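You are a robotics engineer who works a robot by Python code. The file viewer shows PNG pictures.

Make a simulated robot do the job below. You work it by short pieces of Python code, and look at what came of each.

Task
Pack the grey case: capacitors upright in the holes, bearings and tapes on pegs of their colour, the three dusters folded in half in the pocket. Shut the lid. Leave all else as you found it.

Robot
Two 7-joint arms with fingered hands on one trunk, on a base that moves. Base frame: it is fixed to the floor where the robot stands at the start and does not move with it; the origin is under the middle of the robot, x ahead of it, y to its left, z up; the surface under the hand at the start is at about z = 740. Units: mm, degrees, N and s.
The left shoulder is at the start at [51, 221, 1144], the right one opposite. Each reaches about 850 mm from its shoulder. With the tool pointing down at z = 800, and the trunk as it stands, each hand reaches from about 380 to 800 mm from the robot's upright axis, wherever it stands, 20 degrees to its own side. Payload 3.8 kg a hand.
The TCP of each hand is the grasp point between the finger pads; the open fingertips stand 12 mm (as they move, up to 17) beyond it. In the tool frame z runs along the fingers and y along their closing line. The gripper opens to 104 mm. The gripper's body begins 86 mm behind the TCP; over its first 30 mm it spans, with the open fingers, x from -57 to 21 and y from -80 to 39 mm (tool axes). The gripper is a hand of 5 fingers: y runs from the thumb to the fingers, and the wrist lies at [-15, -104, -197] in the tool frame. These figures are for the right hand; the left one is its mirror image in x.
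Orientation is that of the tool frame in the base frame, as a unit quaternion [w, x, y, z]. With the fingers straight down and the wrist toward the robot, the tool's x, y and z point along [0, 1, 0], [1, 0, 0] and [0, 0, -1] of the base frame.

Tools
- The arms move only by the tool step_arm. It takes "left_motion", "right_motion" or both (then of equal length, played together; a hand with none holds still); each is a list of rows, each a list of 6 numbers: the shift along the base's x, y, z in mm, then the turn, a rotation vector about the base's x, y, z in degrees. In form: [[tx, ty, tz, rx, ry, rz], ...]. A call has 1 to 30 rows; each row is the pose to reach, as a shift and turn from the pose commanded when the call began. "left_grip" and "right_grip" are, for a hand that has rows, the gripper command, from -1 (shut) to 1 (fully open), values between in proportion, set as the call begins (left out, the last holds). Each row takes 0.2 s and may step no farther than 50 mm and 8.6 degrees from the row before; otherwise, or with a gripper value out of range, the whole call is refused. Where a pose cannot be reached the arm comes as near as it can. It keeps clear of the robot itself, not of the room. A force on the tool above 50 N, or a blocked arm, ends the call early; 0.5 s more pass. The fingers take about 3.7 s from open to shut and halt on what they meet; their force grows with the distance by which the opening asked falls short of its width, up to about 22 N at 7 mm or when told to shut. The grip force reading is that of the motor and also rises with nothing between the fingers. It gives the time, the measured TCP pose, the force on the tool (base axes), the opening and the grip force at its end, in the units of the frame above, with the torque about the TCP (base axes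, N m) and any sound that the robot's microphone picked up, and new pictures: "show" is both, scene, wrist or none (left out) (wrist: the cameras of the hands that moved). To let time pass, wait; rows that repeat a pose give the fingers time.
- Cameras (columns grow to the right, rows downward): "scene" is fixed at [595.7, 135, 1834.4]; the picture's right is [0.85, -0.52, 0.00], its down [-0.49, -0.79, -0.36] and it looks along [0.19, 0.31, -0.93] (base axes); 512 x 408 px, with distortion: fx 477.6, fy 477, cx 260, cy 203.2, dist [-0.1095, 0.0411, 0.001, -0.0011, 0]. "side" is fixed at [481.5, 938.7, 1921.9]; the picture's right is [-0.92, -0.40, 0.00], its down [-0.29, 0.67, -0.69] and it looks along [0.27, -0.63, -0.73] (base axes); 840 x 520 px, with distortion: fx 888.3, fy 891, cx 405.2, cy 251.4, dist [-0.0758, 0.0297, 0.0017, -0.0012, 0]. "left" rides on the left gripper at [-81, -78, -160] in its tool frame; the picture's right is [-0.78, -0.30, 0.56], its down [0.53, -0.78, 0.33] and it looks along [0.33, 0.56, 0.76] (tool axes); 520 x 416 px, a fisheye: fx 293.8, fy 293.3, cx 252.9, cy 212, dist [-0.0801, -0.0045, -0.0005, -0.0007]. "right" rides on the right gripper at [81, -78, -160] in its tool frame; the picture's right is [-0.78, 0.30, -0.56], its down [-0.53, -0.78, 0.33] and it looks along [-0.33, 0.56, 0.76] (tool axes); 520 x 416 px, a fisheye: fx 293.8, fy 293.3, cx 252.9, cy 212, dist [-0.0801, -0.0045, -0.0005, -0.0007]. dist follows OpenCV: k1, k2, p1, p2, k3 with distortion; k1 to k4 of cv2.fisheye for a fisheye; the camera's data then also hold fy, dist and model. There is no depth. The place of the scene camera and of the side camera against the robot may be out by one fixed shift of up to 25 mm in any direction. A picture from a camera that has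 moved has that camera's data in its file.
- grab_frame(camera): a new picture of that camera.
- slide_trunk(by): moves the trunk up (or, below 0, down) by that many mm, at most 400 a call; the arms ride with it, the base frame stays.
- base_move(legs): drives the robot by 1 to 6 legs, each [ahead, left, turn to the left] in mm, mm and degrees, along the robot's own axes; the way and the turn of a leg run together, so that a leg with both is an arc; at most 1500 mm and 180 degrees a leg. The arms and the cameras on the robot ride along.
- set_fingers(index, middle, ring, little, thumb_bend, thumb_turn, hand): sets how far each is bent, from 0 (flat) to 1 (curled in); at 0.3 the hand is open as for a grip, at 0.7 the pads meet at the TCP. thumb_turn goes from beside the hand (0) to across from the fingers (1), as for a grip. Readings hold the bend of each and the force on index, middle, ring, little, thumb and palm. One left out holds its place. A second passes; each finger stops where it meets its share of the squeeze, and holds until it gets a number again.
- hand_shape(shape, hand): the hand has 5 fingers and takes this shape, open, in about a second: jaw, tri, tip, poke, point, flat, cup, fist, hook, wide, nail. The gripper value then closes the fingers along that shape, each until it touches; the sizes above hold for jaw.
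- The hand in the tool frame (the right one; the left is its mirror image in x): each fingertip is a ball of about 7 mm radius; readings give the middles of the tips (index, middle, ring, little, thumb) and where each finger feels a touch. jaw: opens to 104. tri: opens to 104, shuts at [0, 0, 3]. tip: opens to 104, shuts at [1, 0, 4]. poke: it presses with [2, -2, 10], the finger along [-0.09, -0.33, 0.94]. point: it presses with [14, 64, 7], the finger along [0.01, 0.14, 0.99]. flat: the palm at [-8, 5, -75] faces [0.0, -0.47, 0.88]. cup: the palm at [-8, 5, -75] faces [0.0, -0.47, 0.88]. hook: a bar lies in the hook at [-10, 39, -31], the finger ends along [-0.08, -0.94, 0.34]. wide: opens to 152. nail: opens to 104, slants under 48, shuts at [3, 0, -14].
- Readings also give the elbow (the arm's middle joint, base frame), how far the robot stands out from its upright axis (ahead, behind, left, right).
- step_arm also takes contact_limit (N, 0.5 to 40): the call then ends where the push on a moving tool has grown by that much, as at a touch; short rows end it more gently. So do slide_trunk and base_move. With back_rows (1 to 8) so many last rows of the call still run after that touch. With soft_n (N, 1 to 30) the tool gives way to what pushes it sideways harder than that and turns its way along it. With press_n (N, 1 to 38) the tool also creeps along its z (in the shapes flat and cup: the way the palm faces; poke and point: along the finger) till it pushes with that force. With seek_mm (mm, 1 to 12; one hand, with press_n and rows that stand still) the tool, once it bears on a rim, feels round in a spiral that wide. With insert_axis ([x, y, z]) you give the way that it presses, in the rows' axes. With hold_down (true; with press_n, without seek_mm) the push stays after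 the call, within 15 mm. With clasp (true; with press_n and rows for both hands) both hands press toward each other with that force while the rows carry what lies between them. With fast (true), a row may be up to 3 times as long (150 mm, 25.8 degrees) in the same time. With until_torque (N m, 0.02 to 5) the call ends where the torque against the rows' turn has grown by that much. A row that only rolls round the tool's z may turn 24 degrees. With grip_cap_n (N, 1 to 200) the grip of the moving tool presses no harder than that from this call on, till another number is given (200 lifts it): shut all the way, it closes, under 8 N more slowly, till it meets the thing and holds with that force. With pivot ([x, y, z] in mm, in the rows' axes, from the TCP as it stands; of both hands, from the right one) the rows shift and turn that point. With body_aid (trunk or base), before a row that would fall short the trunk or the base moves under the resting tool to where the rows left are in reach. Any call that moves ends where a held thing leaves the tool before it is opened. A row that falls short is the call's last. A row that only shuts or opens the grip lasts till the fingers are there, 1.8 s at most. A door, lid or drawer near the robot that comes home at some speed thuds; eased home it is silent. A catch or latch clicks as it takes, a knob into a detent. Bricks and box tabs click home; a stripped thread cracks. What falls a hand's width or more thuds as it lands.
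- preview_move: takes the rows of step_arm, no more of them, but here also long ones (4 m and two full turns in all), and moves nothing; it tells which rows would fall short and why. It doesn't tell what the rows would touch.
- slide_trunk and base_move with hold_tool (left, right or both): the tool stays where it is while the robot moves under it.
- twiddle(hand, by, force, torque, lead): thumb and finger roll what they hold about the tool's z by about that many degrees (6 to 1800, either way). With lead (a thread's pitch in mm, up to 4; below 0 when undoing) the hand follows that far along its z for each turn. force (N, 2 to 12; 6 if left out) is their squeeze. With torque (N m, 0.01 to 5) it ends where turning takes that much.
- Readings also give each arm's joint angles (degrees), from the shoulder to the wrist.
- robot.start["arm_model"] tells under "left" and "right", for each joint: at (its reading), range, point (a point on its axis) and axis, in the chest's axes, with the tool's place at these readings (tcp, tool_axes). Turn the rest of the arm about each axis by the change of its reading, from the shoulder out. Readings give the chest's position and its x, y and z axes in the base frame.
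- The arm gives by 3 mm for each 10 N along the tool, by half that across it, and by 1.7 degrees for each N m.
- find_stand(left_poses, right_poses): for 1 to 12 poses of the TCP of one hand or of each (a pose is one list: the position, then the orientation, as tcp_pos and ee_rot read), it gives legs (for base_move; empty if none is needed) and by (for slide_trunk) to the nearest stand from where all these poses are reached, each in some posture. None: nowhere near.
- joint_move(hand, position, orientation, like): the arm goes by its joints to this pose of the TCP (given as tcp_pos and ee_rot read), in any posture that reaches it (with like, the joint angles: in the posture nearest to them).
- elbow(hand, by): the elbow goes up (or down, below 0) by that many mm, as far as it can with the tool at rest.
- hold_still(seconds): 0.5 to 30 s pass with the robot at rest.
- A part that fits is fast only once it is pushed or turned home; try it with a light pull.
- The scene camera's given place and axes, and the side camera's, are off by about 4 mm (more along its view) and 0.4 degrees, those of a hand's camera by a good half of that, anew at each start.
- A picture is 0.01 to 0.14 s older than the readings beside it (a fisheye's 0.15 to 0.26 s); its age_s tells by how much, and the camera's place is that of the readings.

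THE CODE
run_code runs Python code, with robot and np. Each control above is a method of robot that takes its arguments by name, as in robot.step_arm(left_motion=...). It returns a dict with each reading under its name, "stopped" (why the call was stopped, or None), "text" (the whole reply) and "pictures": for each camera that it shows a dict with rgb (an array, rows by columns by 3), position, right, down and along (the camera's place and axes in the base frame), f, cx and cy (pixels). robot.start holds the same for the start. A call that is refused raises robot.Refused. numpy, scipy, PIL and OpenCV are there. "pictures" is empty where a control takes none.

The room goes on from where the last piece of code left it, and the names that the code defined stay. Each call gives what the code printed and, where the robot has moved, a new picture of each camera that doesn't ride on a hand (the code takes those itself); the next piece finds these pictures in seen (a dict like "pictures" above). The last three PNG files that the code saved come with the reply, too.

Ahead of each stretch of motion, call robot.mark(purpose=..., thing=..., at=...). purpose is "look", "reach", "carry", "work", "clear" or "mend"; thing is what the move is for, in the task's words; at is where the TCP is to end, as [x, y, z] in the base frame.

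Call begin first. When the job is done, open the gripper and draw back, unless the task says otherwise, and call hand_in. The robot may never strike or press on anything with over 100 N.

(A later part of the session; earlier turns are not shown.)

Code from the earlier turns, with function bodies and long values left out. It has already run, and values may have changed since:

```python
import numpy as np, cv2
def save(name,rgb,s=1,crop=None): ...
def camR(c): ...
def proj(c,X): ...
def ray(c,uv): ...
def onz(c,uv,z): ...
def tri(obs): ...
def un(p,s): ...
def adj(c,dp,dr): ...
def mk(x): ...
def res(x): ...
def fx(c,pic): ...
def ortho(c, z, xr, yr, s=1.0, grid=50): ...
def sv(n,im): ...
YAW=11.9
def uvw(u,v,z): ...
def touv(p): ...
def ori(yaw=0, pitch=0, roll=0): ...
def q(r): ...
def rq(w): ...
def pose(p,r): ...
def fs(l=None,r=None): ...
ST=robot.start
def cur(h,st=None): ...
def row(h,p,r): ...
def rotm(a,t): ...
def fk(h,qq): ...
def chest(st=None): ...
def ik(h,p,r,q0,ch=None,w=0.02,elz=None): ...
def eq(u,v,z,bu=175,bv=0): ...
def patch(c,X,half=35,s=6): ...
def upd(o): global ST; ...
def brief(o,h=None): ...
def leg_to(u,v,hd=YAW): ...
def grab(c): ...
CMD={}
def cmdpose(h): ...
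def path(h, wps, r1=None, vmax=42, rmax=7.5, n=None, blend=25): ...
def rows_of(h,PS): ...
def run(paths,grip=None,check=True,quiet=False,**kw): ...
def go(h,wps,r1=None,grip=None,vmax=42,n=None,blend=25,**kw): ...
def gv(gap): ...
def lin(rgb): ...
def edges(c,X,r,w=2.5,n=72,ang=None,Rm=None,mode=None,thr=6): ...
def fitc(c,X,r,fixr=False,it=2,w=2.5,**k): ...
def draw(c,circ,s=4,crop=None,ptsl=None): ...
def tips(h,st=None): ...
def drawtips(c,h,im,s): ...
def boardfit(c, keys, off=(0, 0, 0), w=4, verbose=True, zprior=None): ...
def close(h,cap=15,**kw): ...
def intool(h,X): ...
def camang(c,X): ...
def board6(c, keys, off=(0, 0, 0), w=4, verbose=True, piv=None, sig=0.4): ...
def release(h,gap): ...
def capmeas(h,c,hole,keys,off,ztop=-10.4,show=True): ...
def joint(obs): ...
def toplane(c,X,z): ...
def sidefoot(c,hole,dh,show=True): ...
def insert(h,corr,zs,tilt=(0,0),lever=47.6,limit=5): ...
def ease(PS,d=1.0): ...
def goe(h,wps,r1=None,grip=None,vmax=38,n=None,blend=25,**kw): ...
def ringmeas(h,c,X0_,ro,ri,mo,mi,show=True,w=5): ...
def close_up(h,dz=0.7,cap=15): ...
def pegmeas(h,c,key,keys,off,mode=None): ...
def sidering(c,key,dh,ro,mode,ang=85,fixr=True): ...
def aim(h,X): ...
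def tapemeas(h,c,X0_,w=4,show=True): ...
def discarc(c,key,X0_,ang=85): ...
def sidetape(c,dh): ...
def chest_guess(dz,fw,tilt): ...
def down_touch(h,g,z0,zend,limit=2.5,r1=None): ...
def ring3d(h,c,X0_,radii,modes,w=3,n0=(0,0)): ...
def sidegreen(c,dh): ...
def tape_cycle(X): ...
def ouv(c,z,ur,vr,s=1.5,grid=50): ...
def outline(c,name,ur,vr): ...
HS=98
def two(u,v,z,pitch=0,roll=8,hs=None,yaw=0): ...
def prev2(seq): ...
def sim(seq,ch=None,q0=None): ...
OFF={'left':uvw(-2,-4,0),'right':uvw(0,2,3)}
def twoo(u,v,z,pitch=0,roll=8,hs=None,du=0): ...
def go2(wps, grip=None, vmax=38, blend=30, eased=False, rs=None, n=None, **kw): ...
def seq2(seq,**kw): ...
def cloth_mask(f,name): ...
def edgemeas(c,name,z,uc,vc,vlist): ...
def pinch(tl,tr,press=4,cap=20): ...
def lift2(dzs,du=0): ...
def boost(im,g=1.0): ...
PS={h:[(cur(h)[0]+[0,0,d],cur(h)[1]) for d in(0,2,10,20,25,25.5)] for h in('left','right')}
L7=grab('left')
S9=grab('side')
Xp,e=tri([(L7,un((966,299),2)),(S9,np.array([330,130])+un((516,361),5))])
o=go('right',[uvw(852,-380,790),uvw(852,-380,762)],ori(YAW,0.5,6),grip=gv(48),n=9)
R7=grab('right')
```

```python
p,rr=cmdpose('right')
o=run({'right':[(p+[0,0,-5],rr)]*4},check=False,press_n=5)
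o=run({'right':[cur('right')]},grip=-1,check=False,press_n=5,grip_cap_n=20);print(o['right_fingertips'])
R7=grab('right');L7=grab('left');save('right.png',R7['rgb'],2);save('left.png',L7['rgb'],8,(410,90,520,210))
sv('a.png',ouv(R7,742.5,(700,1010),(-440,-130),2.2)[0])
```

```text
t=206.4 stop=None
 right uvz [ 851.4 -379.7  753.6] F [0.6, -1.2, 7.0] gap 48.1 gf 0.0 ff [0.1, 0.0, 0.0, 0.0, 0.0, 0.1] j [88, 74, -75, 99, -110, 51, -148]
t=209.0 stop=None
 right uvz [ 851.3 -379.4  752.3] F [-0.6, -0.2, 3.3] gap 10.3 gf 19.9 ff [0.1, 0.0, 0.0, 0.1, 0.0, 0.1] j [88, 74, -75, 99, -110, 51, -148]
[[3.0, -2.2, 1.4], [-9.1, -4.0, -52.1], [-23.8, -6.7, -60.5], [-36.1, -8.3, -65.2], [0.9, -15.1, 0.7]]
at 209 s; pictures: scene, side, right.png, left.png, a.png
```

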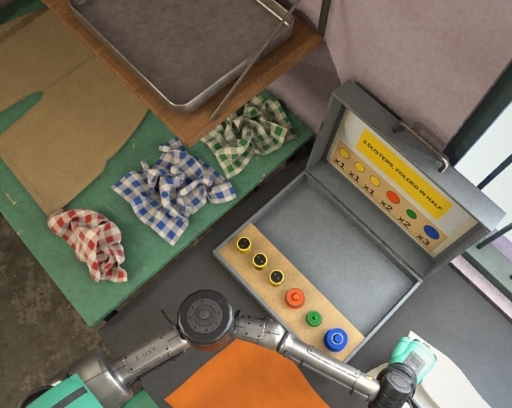

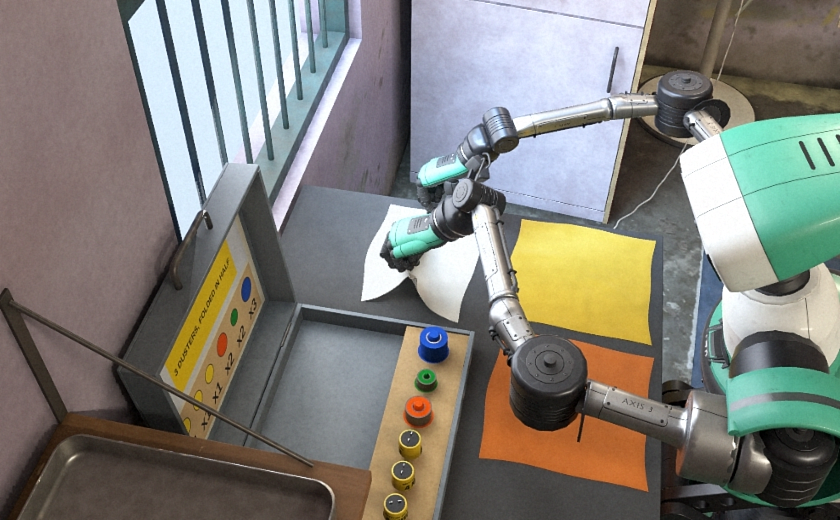

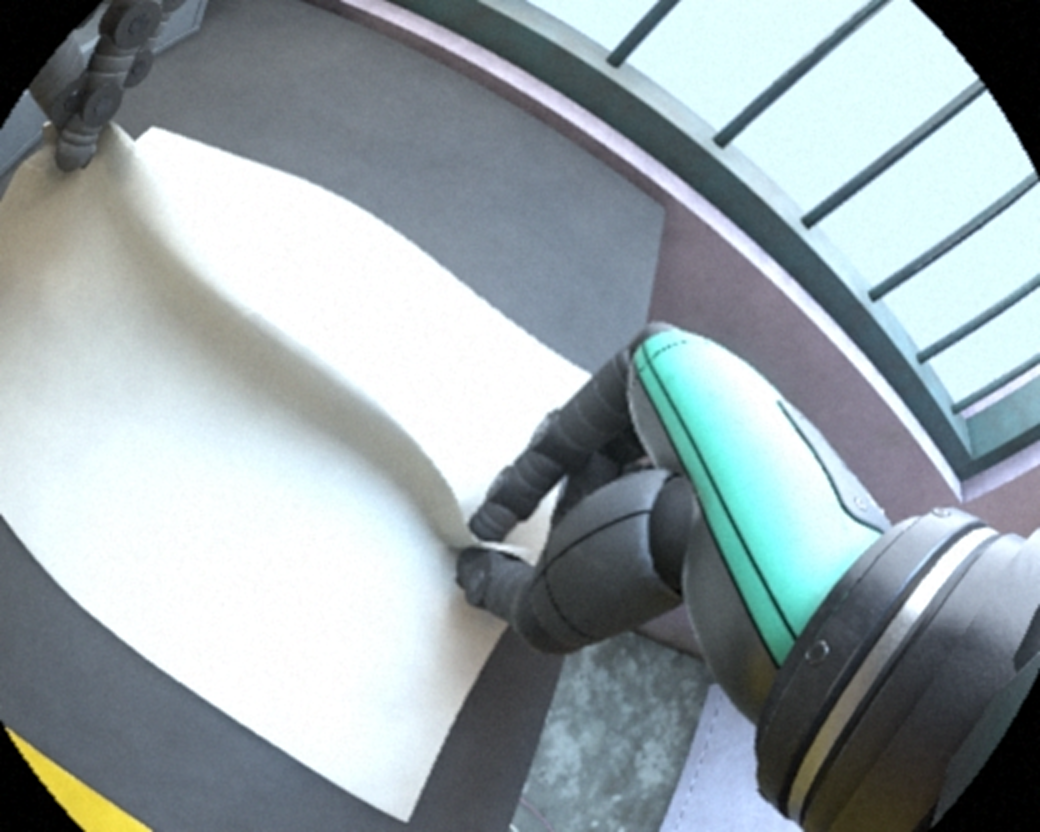

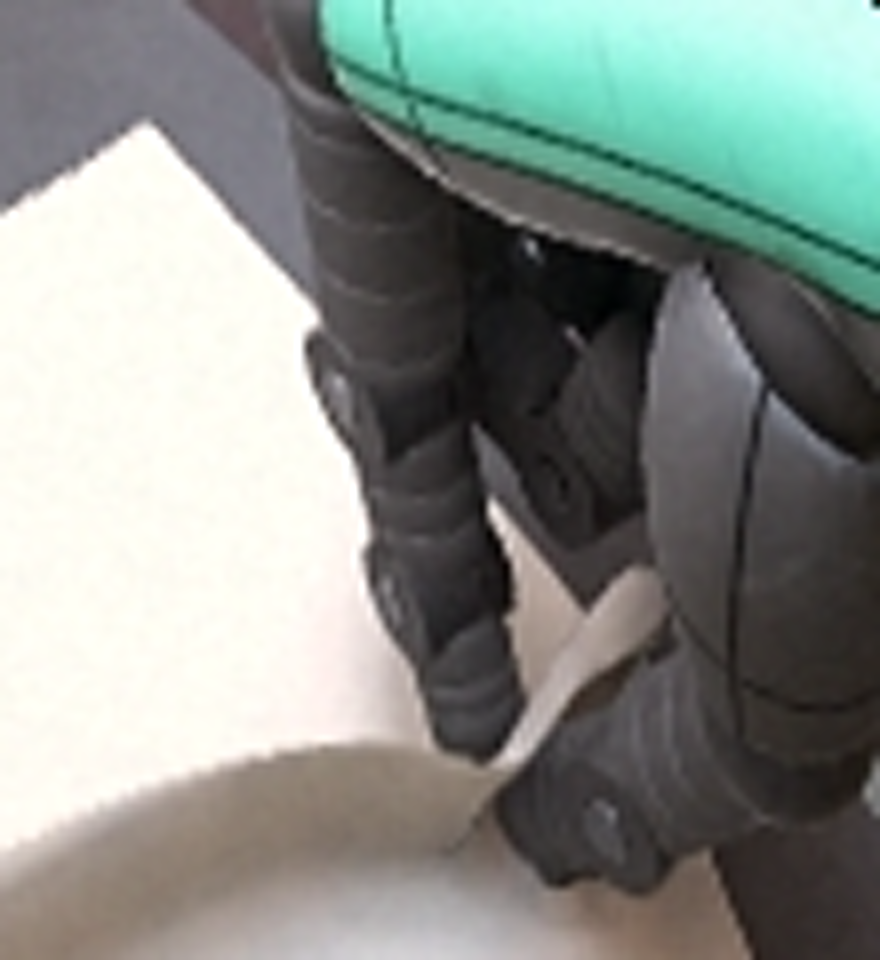

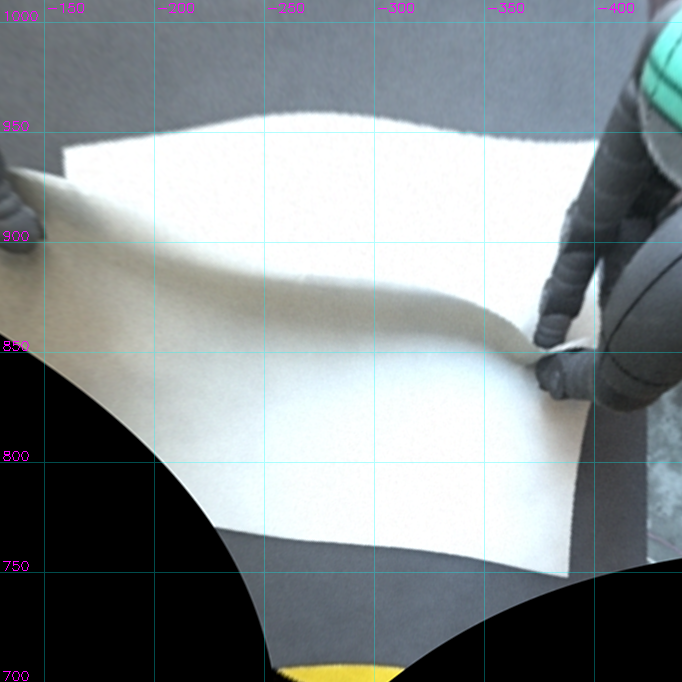

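```python
robot.mark(purpose='work',thing='white duster',at=[float(a) for a in uvw(870,-384,900)])
CMD.clear()
pr,rr=cur('right');pl,rl=cur('left');pru=touv(pr);plu=touv(pl)
zr=[758,770,786,804,824,846,868,888,899,900];zl=[809,809,809,811,821,842,864,884,895,896]
f=np.linspace(0.1,1,10)
PS={'right':[(uvw(pru[0]+min(1,2*t)*17,pru[1]-min(1,2*t)*4,z),rr) for z,t in zip(zr,f)],'left':[(uvw(plu[0]-5*t,plu[1],z),rl) for z,t in zip(zl,f)]}
o=run(PS)
for h in('left','right'): print(h,o[h+'_fingertips'])
L7=grab('left');R7=grab('right');save('left.png',L7['rgb'],2);save('right.png',R7['rgb'],2)
S9=grab('side');save('b.png',S9['rgb'],5,(330,130,530,330))
```

```text
t=211.7 stop=None
 left uvz [ 851.8 -196.5  895.2] F [0.4, 0.0, -0.4] gap 0.0 gf 20.1 ff [0.1, 0.0, 0.0, 0.0, 0.0, 0.0] j [118, -6, -86, 66, 62, -82, 74]
 right uvz [ 869.1 -383.7  898.5] F [0.1, -0.2, 0.5] gap 0.0 gf 20.0 ff [0.0, 0.0, 0.0, 0.0, 0.0, 0.1] j [101, 69, -66, 93, -102, 71, -154]
left [[-6.9, -4.0, 0.1], [9.2, 15.4, 1.3], [24.9, -4.2, -65.7], [36.8, -4.6, -69.7], [3.5, 4.9, 0.9]]
right [[2.6, -2.8, 1.9], [-9.5, -2.5, -58.4], [-24.3, -3.9, -65.9], [-37.2, -6.1, -70.2], [-0.2, -16.7, 3.3]]
at 213 s; pictures: scene, side, left.png, right.png, b.png
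```

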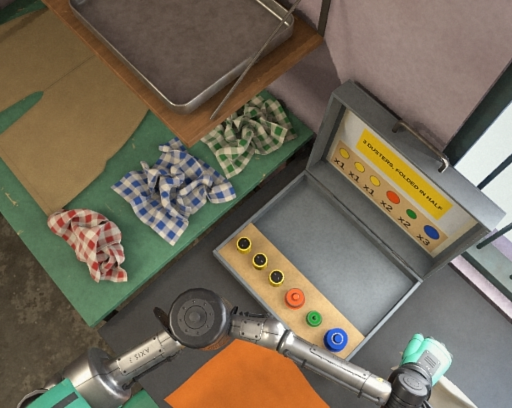

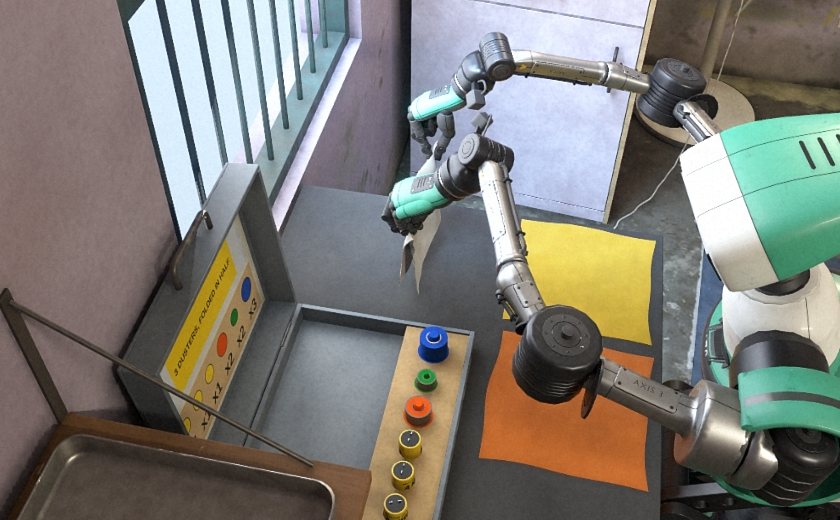

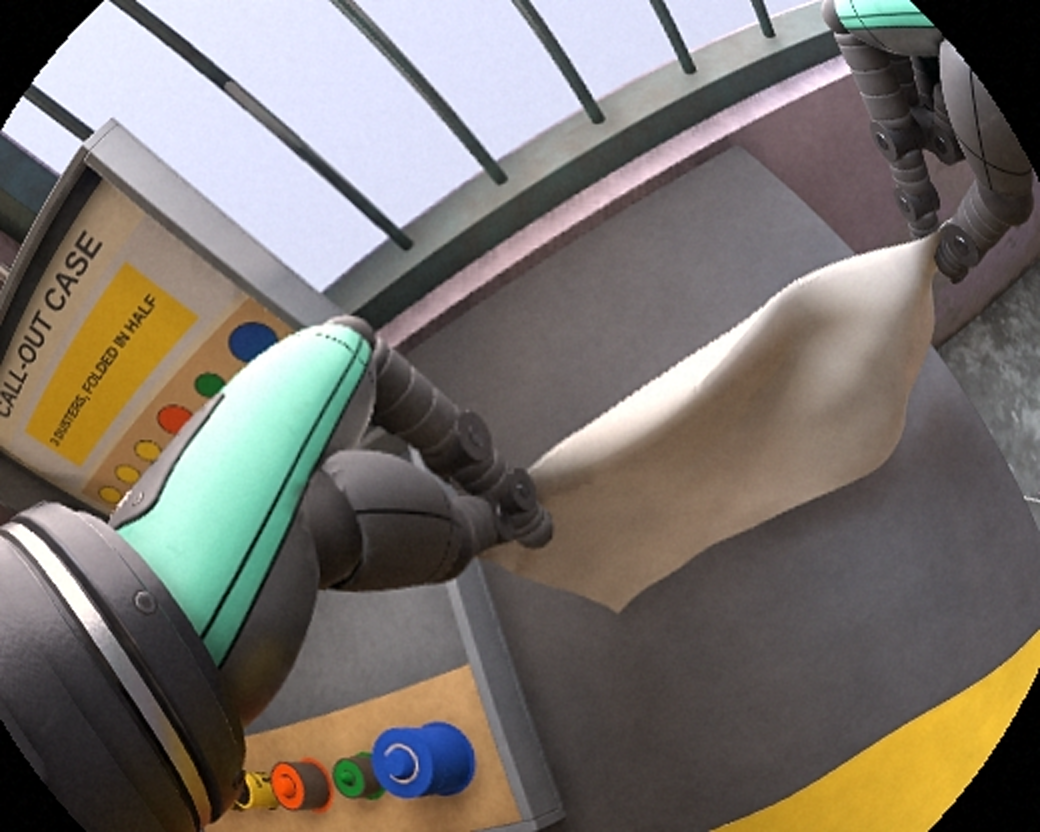

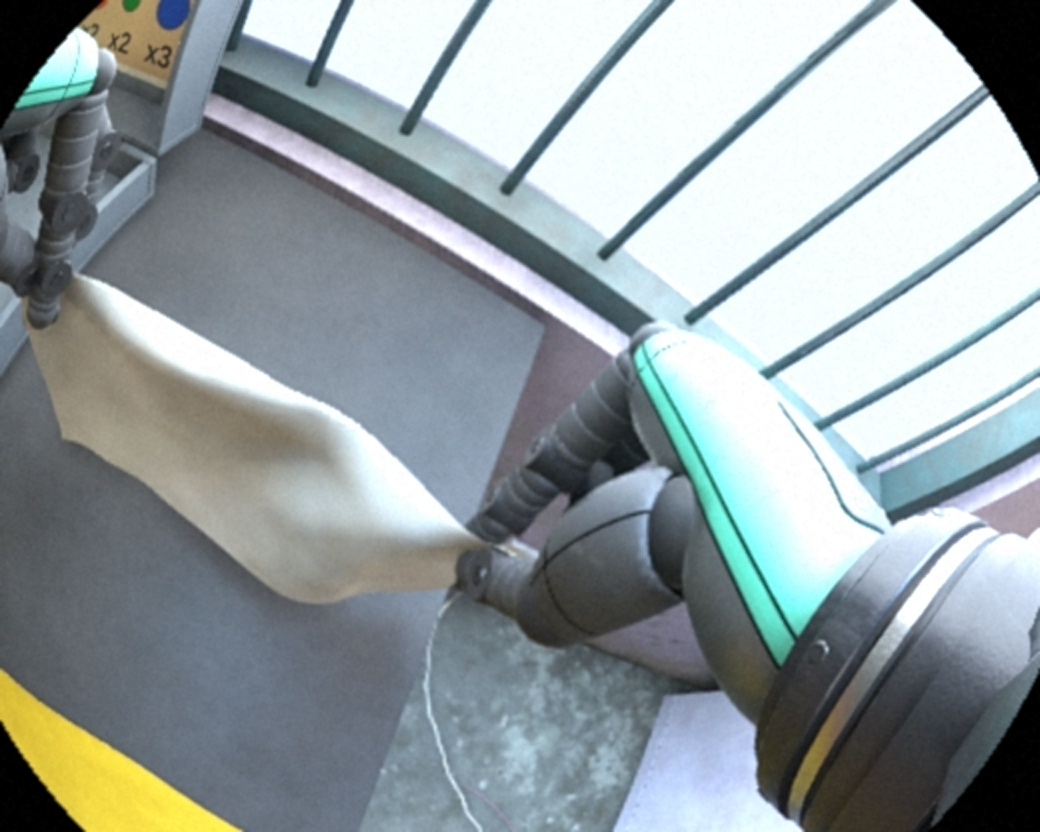

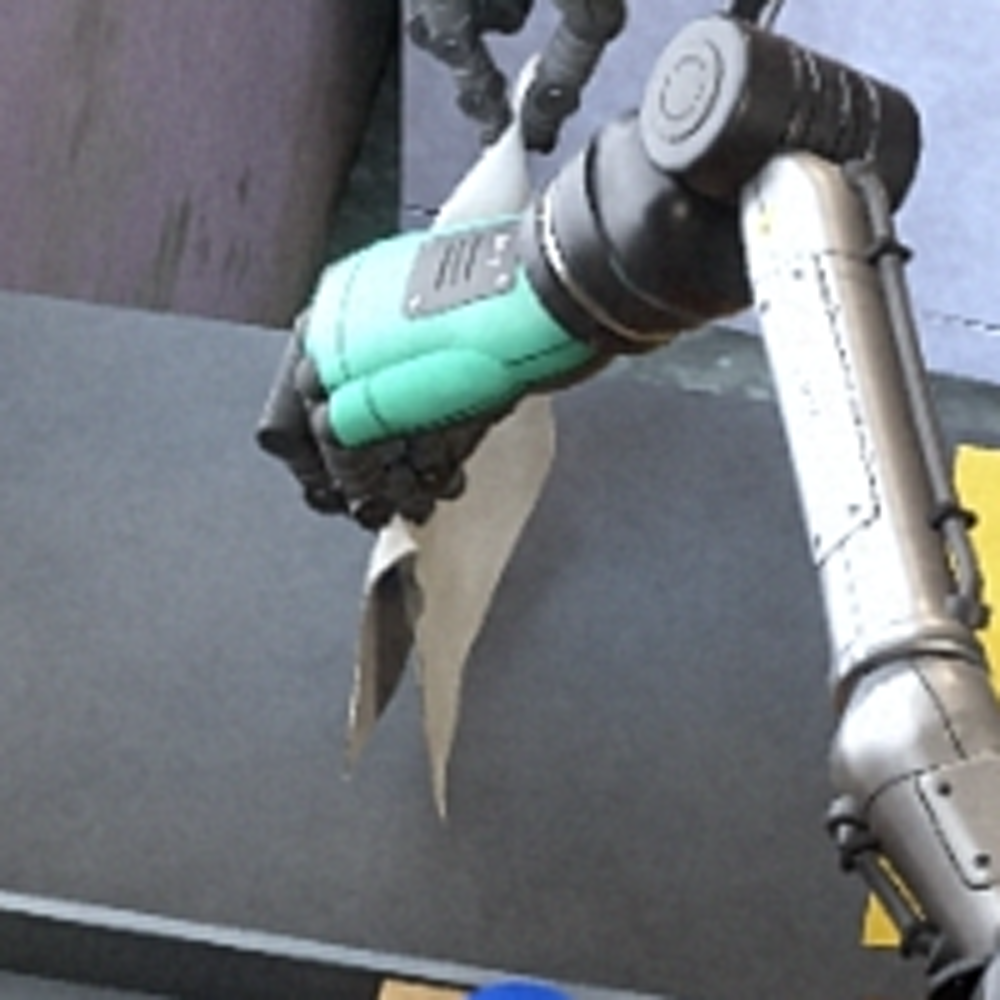

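```python
import inspect
print(OFF,HS)
s=grab('scene'); d=grab('side')
save('a.png',s['rgb'],2); save('b.png',d['rgb'],1.5)
```

```text
{'left': array([-1.1, -4.3,  0. ]), 'right': array([-0.4,  2. ,  3. ])} 98
at 213 s; pictures: a.png, b.png
```

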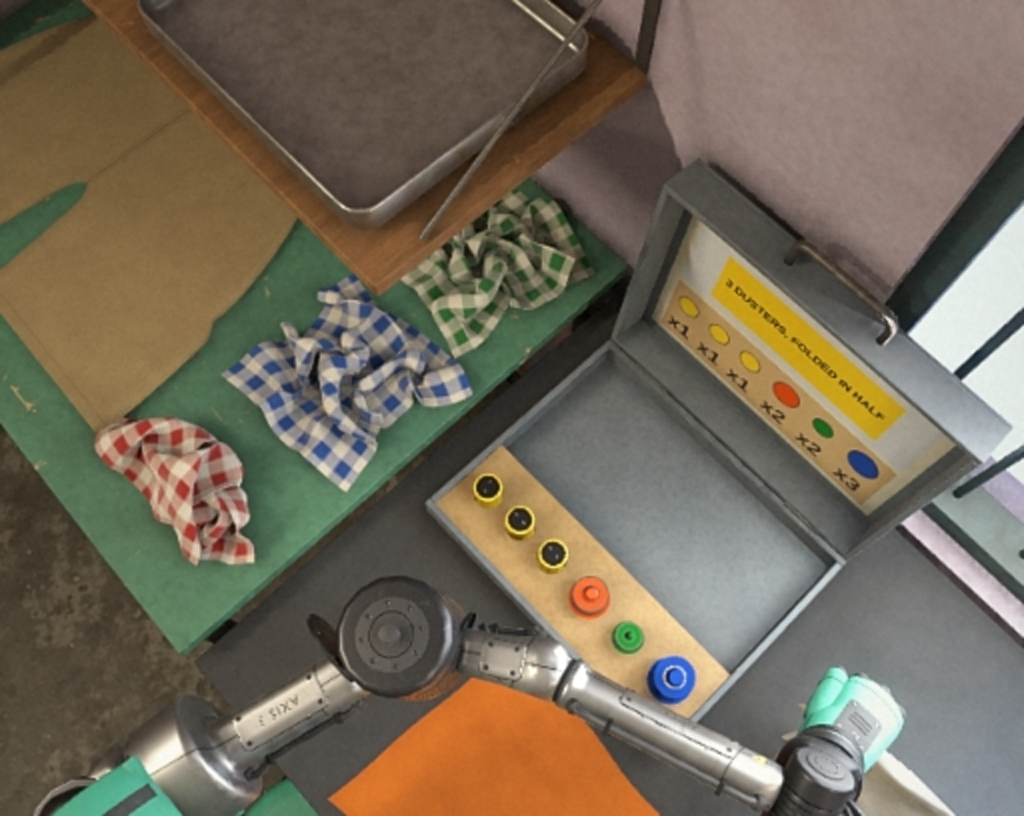

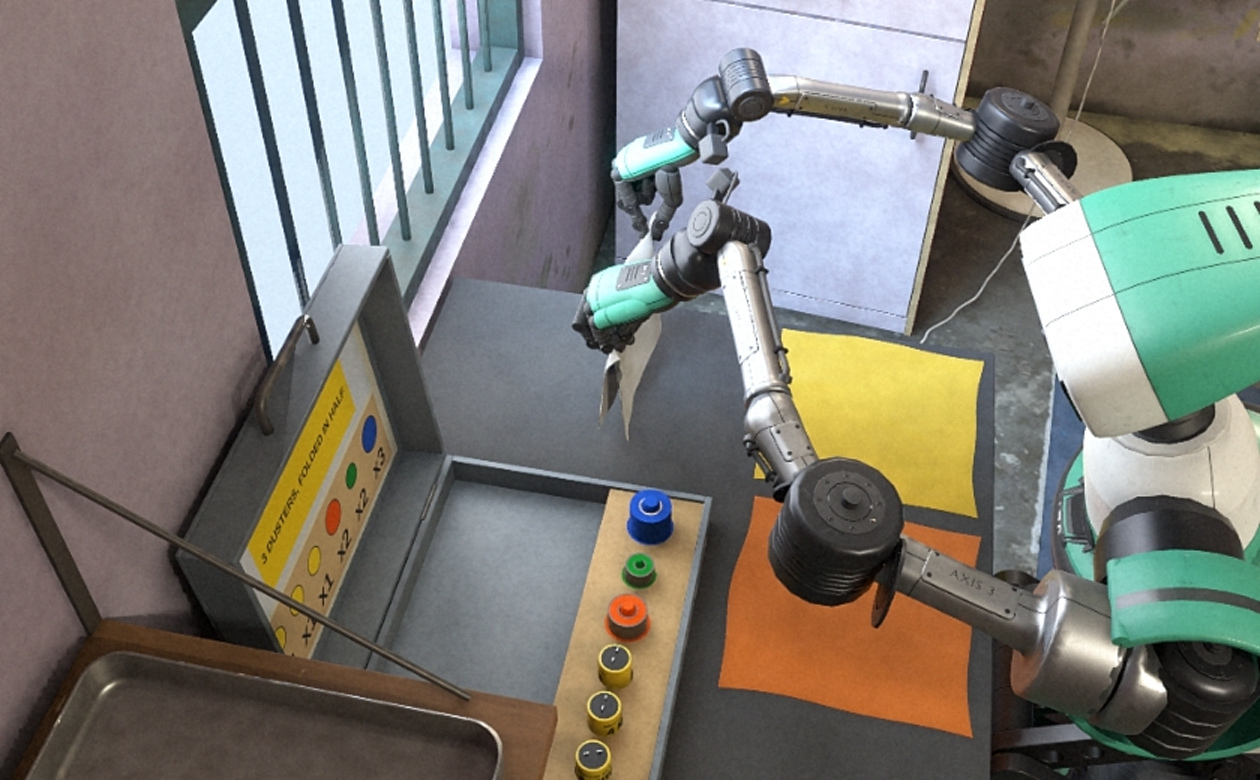

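```python
l=grab('left');r=grab('right')
save('a.png',l['rgb'],1.8);save('b.png',r['rgb'],1.8)
brief(ST)
print(ST['text'])
```

```text
t=211.7 stop=None
 left uvz [ 851.8 -196.5  895.2] F [0.4, 0.0, -0.4] gap 0.0 gf 20.1 ff [0.1, 0.0, 0.0, 0.0, 0.0, 0.0] j [118, -6, -86, 66, 62, -82, 74]
 right uvz [ 869.1 -383.7  898.5] F [0.1, -0.2, 0.5] gap 0.0 gf 20.0 ff [0.0, 0.0, 0.0, 0.0, 0.0, 0.1] j [101, 69, -66, 93, -102, 71, -154]
time_s: 211.7
left_tcp_pos: [874.0, -16.6, 895.2]
left_ee_rot: [0.028, 0.63, 0.776, -0.015]
left_contact_force: [0.4, 0.0, -0.4]
left_torque: [0.0, 0.03, -0.02]
left_finger_gap: 0.0
left_grasp_force: 20.1
left_shape: tri
left_bend: [0.73, 0.64, 1.0, 1.0, 0.7, 1.0]
left_finger forces: [0.1, 0.0, 0.0, 0.0, 0.0, 0.0]
left_fingertips: [[-6.9, -4.0, 0.1], [9.2, 15.4, 1.3], [24.9, -4.2, -65.7], [36.8, -4.6, -69.7], [3.5, 4.9, 0.9]]
left_joint angles: [117.6, -5.5, -85.9, 65.6, 61.9, -81.5, 73.6]
left_elbow: [574.7, 255.0, 1049.9]
right_tcp_pos: [929.5, -196.2, 898.5]
right_ee_rot: [-0.039, 0.631, 0.774, 0.034]
right_contact_force: [0.1, -0.2, 0.5]
right_torque: [-0.01, 0.04, 0.03]
right_finger_gap: 0.0
right_grasp_force: 20.0
right_shape: tip
right_bend: [0.72, 1.0, 1.0, 1.0, 0.64, 1.0]
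right_finger forces: [0.0, 0.0, 0.0, 0.0, 0.0, 0.1]
right_fingertips: [[2.6, -2.8, 1.9], [-9.5, -2.5, -58.4], [-24.3, -3.9, -65.9], [-37.2, -6.1, -70.2], [-0.2, -16.7, 3.3]]
right_joint angles: [101.3, 68.6, -66.2, 92.9, -102.2, 70.7, -154.1]
right_elbow: [560.1, -409.0, 998.0]
left joints allow a turn about the tool's z of: [100.0, -30.0]
right joints allow a turn about the tool's z of: [130.0, -10.0]
trunk travel left (down, up): [-102.0, 355.0]
robot x, y, heading: [231.7, 15.3, 11.7]
stands out: [680.0, 390.0, 310.0, 550.0]
chest position: [294.2, 28.2, 1015.6]
chest axes: [[0.9263, 0.1958, -0.322], [-0.2068, 0.9784, 0.0002], [0.3151, 0.0664, 0.9467]]
at 213 s; pictures: a.png, b.png
```

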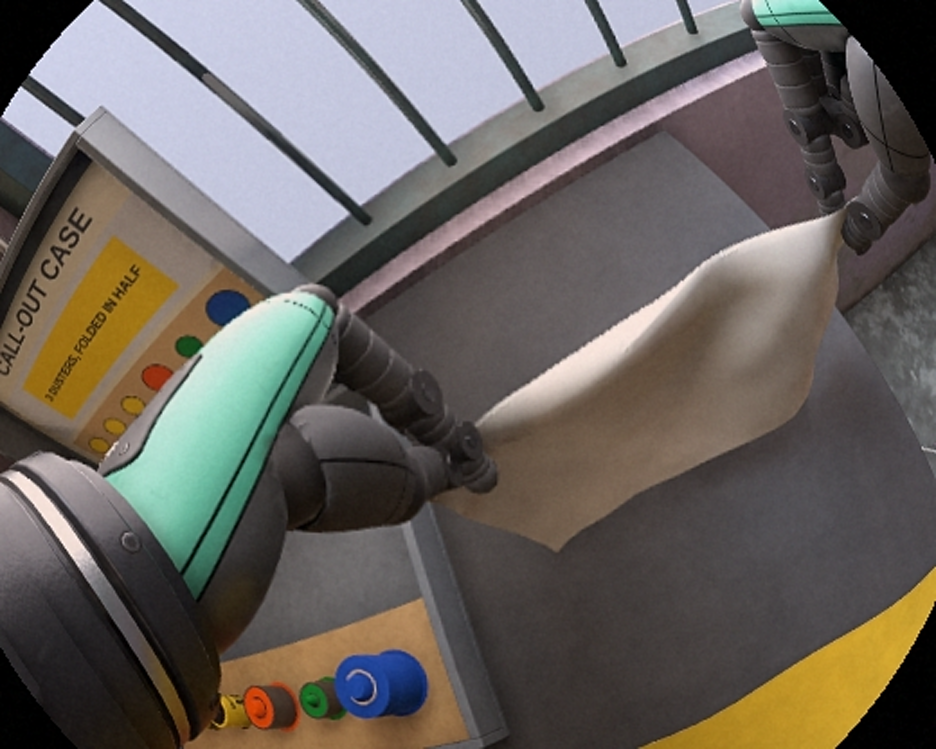

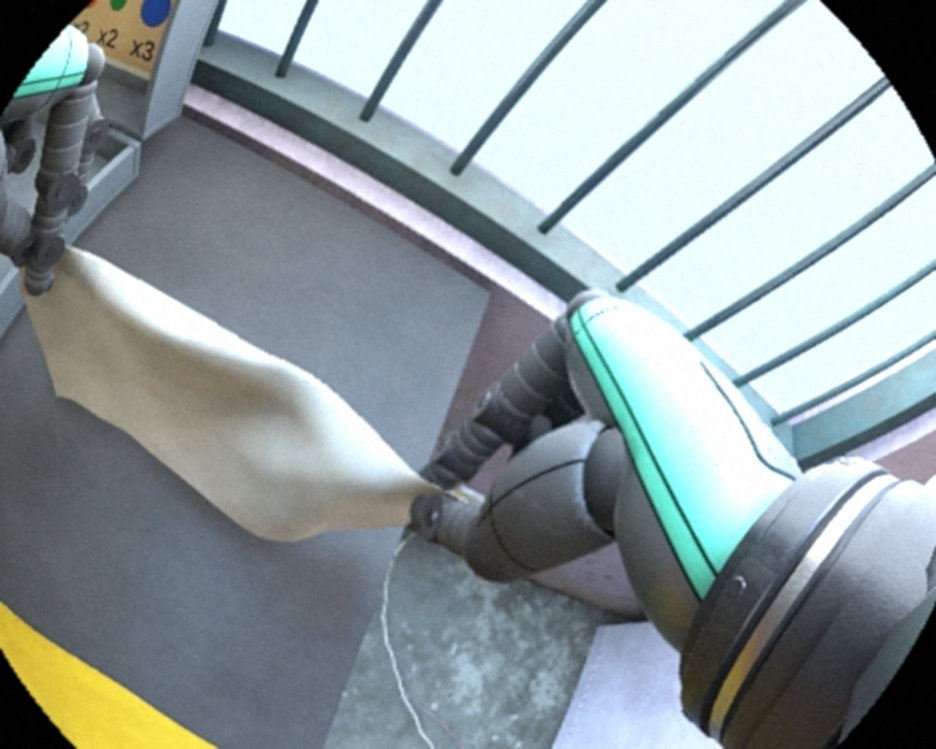

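```python
def W(u,v,z,pitch=0.5,hs=95.5,rl=-4,rr=6):
    # white duster: fold line u (world), centre v, TCP z (left told frame)
    return {'left':(uvw(u-2-8,v+hs-4,z),ori(YAW,pitch,rl)),'right':(uvw(u+8,v-hs+2-4,z+3),ori(YAW,pitch,rr))}
HSW=95.5
for h in('left','right'): print(touv(W(861.5,-288,895.3)[h][0]),touv(cmdpose(h)[0]))
seq=[W(880,-200,935),W(890,-100,940),W(890,84,940),W(885,84,880),W(860,84,865),W(890,84,845),W(940,84,805),W(985,84,768,-8)]
prev2(seq);sim(seq)
```

```text
[ 851.5 -196.5  895.3] [ 851.  -196.5  896. ]
[ 869.5 -385.5  898.3] [ 868.3 -383.4  900. ]
['every row is in reach']
left [ 870.  -108.5  935. ] [120  10 -83  76  65 -83  68] 0.0 elbow [ 618.1  207.5 1061.7]
left [880.   -8.5 940. ] [119  26 -81  87  67 -82  62] 0.0 elbow [ 601.8  289.2 1054.5]
left [880.  175.5 940. ] [116  52 -78  95  73 -77  45] 0.0 elbow [ 529.9  401.5 1035.1]
left [875.  175.5 880. ] [111  55 -81 100  69 -71  48] 0.0 elbow [ 520.5  411.9 1014.5]
left [850.  175.5 865. ] [109  59 -82 107  67 -71  52] 0.0 elbow [ 504.5  424.7 1009.6]
left [880.  175.5 845. ] [108  55 -83 100  66 -68  50] 0.0 elbow [ 520.9  411.8 1003.3]
left [930.  175.5 805. ] [104  48 -84  86  64 -61  45] 0.0 elbow [548.6 384.6 989.3]
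left [975.  175.5 768. ] [102  33 -83  59  73 -63  30] 0.0 elbow [591.2 321.7 977.8]
right [ 888.  -297.5  938. ] [ 107   57  -67   92 -107   78 -145] 0.0 elbow [ 515.2 -483.1 1010. ]
right [ 898.  -197.5  943. ] [ 110   44  -70   90 -112   81 -134] 0.0 elbow [ 561.3 -436.2 1018.2]
right [898.  -13.5 943. ] [ 114   17  -75   77 -119   84 -119] 0.0 elbow [ 617.5 -310.2 1037.4]
right [893.  -13.5 883. ] [ 109   19  -78   83 -123   80 -115] 0.0 elbow [ 616.8 -322.8 1008.9]
right [868.  -13.5 868. ] [ 107   22  -79   90 -124   81 -111] 0.0 elbow [ 613.2 -336.6 1001. ]
right [898.  -13.5 848. ] [ 106   19  -80   83 -125   77 -114] 0.0 elbow [ 616.5 -323.6  993.4]
right [948.  -13.5 808. ] [ 103   13  -81   67 -126   68 -121] 0.0 elbow [ 621.5 -292.7  978.8]
right [993.  -13.5 771. ] [ 103   -9  -75   21 -117   63 -146] 0.1 elbow [ 615.3 -181.8  983.7]
at 213 s; pictures: scene, side
```

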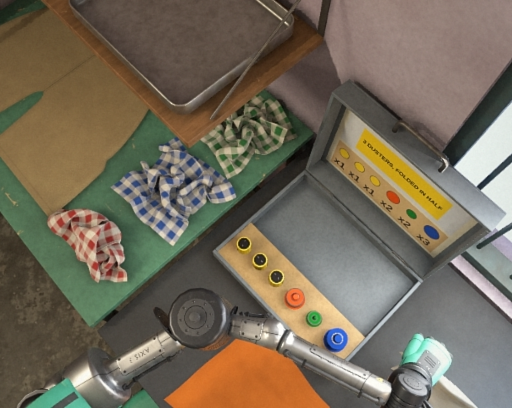

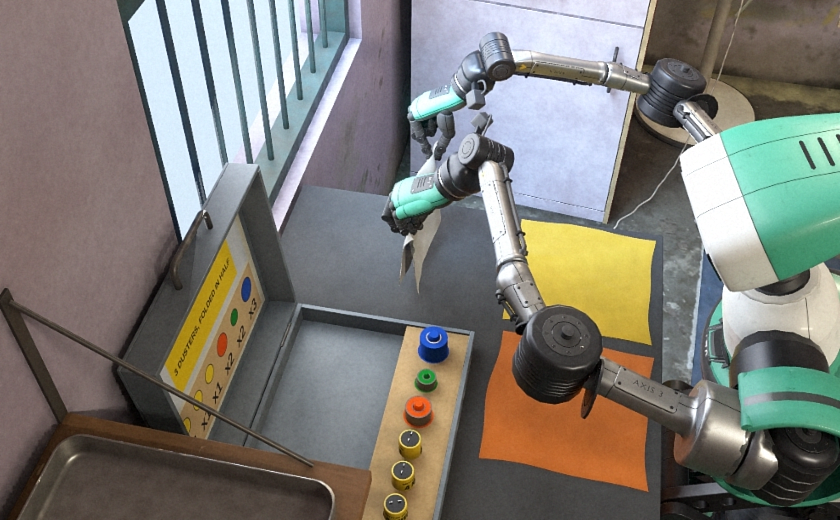

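```python
seq=[W(872,-245,938),W(888,66,938),W(884,66,878)]
robot.mark(purpose='carry',thing='white duster',at=[float(x) for x in W(975,66,768)['left'][0]])
o=seq2(seq,vmax=30,blend=40,eased=True)
l=grab('left');r=grab('right');d=grab('side')
save('a.png',l['rgb'],1.8);save('b.png',r['rgb'],1.8);save('c.png',d['rgb'],3,(200,180,520,500))
```

```text
t=216.7 stop=None
 left uvz [874.3 157.4 877.7] F [0.3, 0.0, -0.3] gap 0.0 gf 19.9 ff [0.0, 0.0, 0.0, 0.1, 0.0, 0.0] j [110, 53, -80, 100, 67, -73, 50]
 right uvz [892.8 -30.9 878.8] F [-0.1, -0.3, 0.6] gap 0.0 gf 19.9 ff [0.0, 0.0, 0.1, 0.0, 0.0, 0.0] j [108, 23, -78, 85, -122, 79, -116]
 elbows [ 529.7  403.4 1011.9] [ 612.3 -339.4 1007.1]
at 217 s; pictures: scene, side, a.png, b.png, c.png
```

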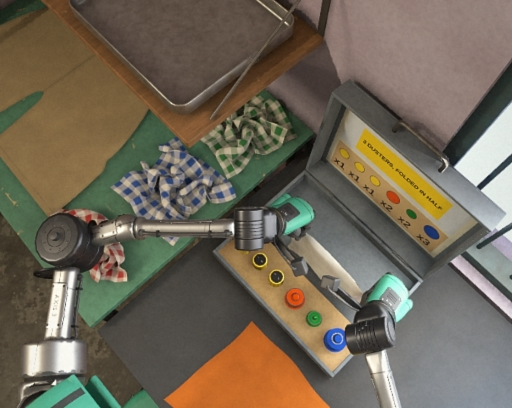

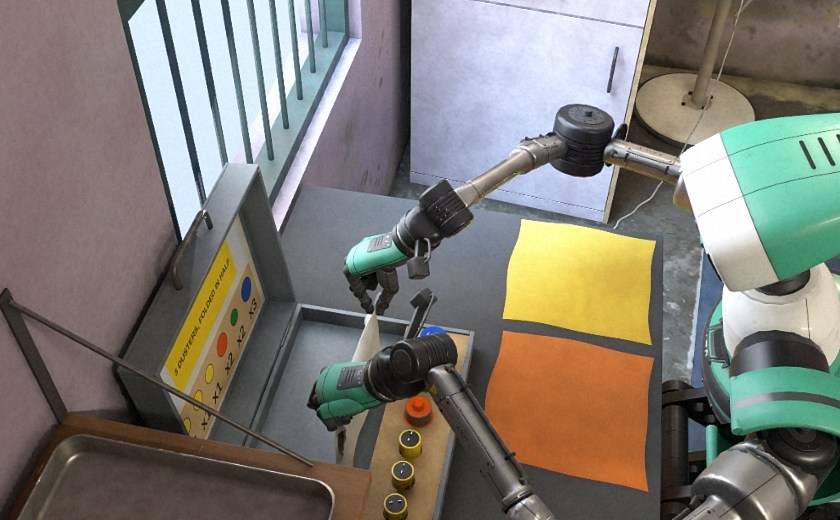

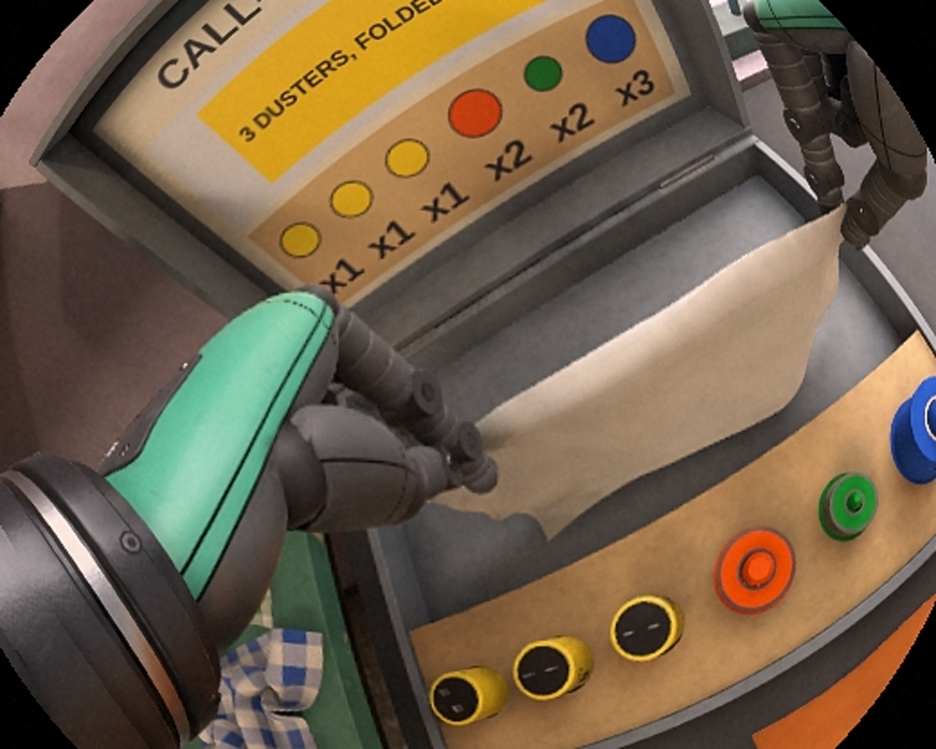

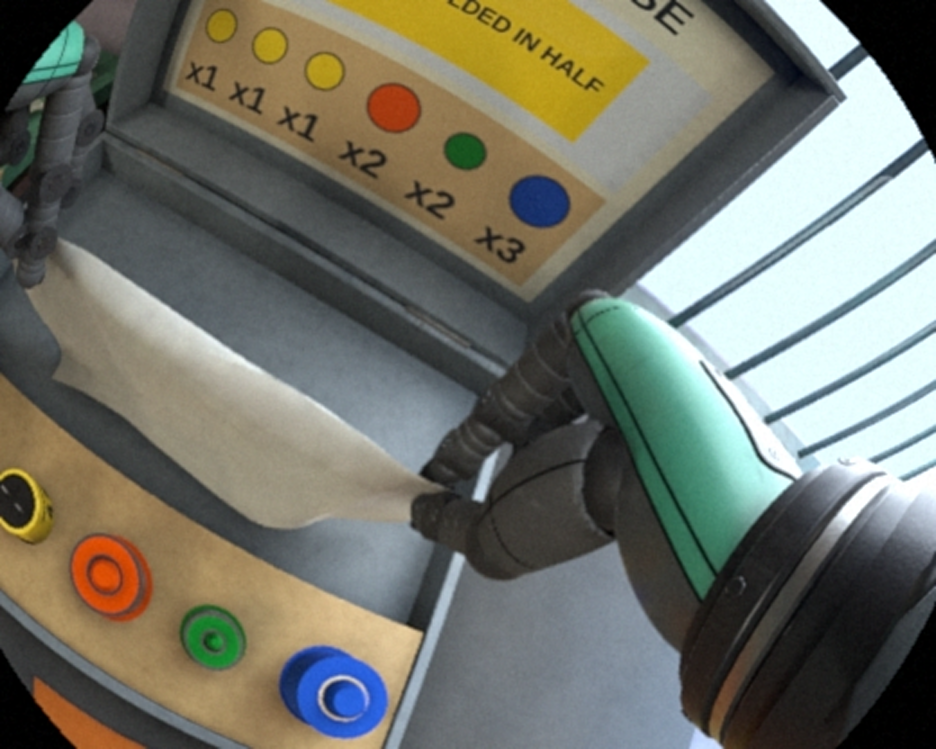

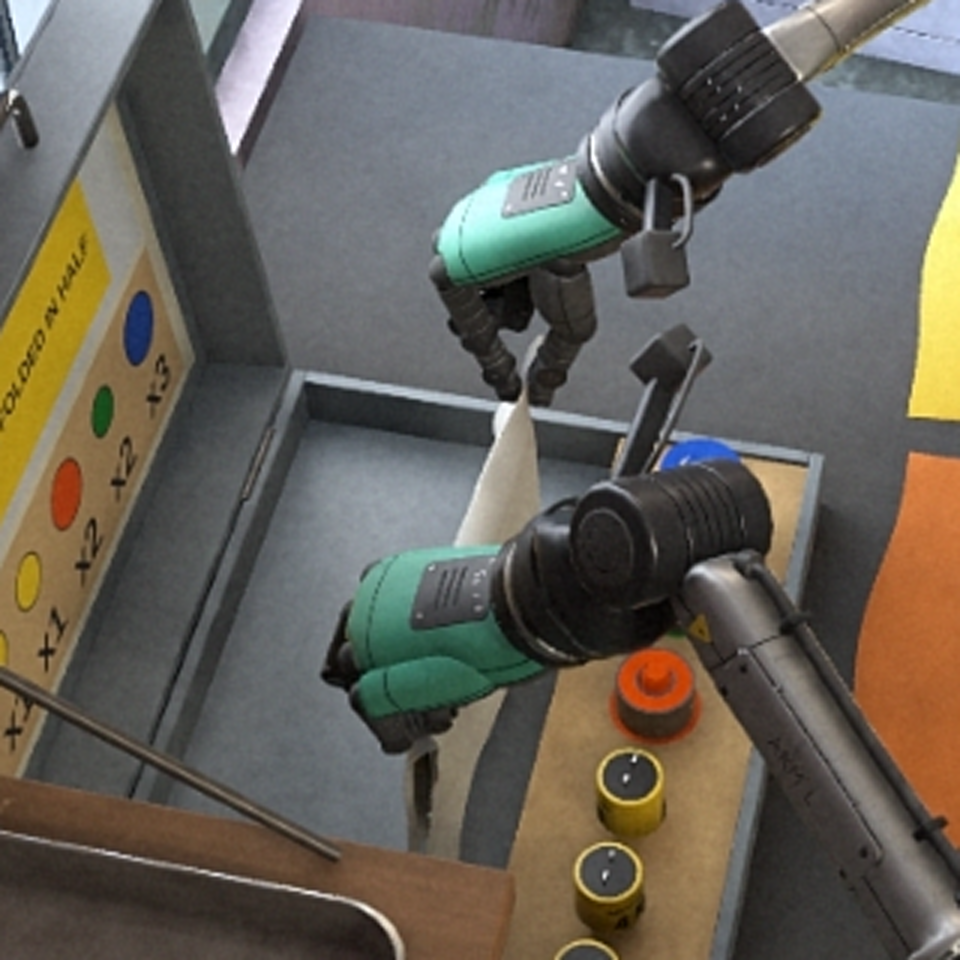

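```python
for a,b in [((549,540),(54,378)),((790,403),(285,528))]:
    X=tri([(l,np.array(a)/1.8),(r,np.array(b)/1.8)]) if 'obs' in inspect.signature(tri).parameters or len(inspect.signature(tri).parameters)==1 else None
    print(X, touv(X[0]) if isinstance(X,tuple) else touv(X))
```

```text
(array([819.7, 351.6, 745.8]), [array([-0.8, -1.1]), array([-0.4,  1.3])]) [874.6 175.  745.8]
(array([867.5, 177. , 693.8]), [array([-1.8, -2.2]), array([-0.8,  2.9])]) [885.4  -5.7 693.8]
at 217 s; pictures: none, as the robot has not moved
```

```python
seq=[W(868,66,873),W(880,66,857),W(910,66,830),W(950,66,793),W(975,66,768,-5)]
robot.mark(purpose='carry',thing='white duster',at=[float(x) for x in seq[-1]['left'][0]])
o=seq2(seq,vmax=13,blend=12,eased=True)
l=grab('left');r=grab('right');d=grab('side')
save('a.png',l['rgb'],1.8);save('b.png',r['rgb'],1.8);save('c.png',d['rgb'],3,(200,180,520,500))
```

```text
t=220.9 stop=None
 left uvz [965.8 157.6 767.8] F [0.3, -0.3, -0.5] gap 0.0 gf 20.5 ff [0.0, 0.1, 0.0, 0.1, 0.0, 0.0] j [102, 35, -85, 67, 69, -61, 37]
 right uvz [983.3 -31.5 769.2] F [0.2, -0.3, 0.5] gap 0.0 gf 20.0 ff [0.0, 0.0, 0.1, 0.0, 0.1, 0.0] j [102, 6, -81, 46, -119, 63, -134]
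 elbows [584.2 333.5 978.9] [ 622.4 -252.8  971.9]
at 221 s; pictures: scene, side, a.png, b.png, c.png
```

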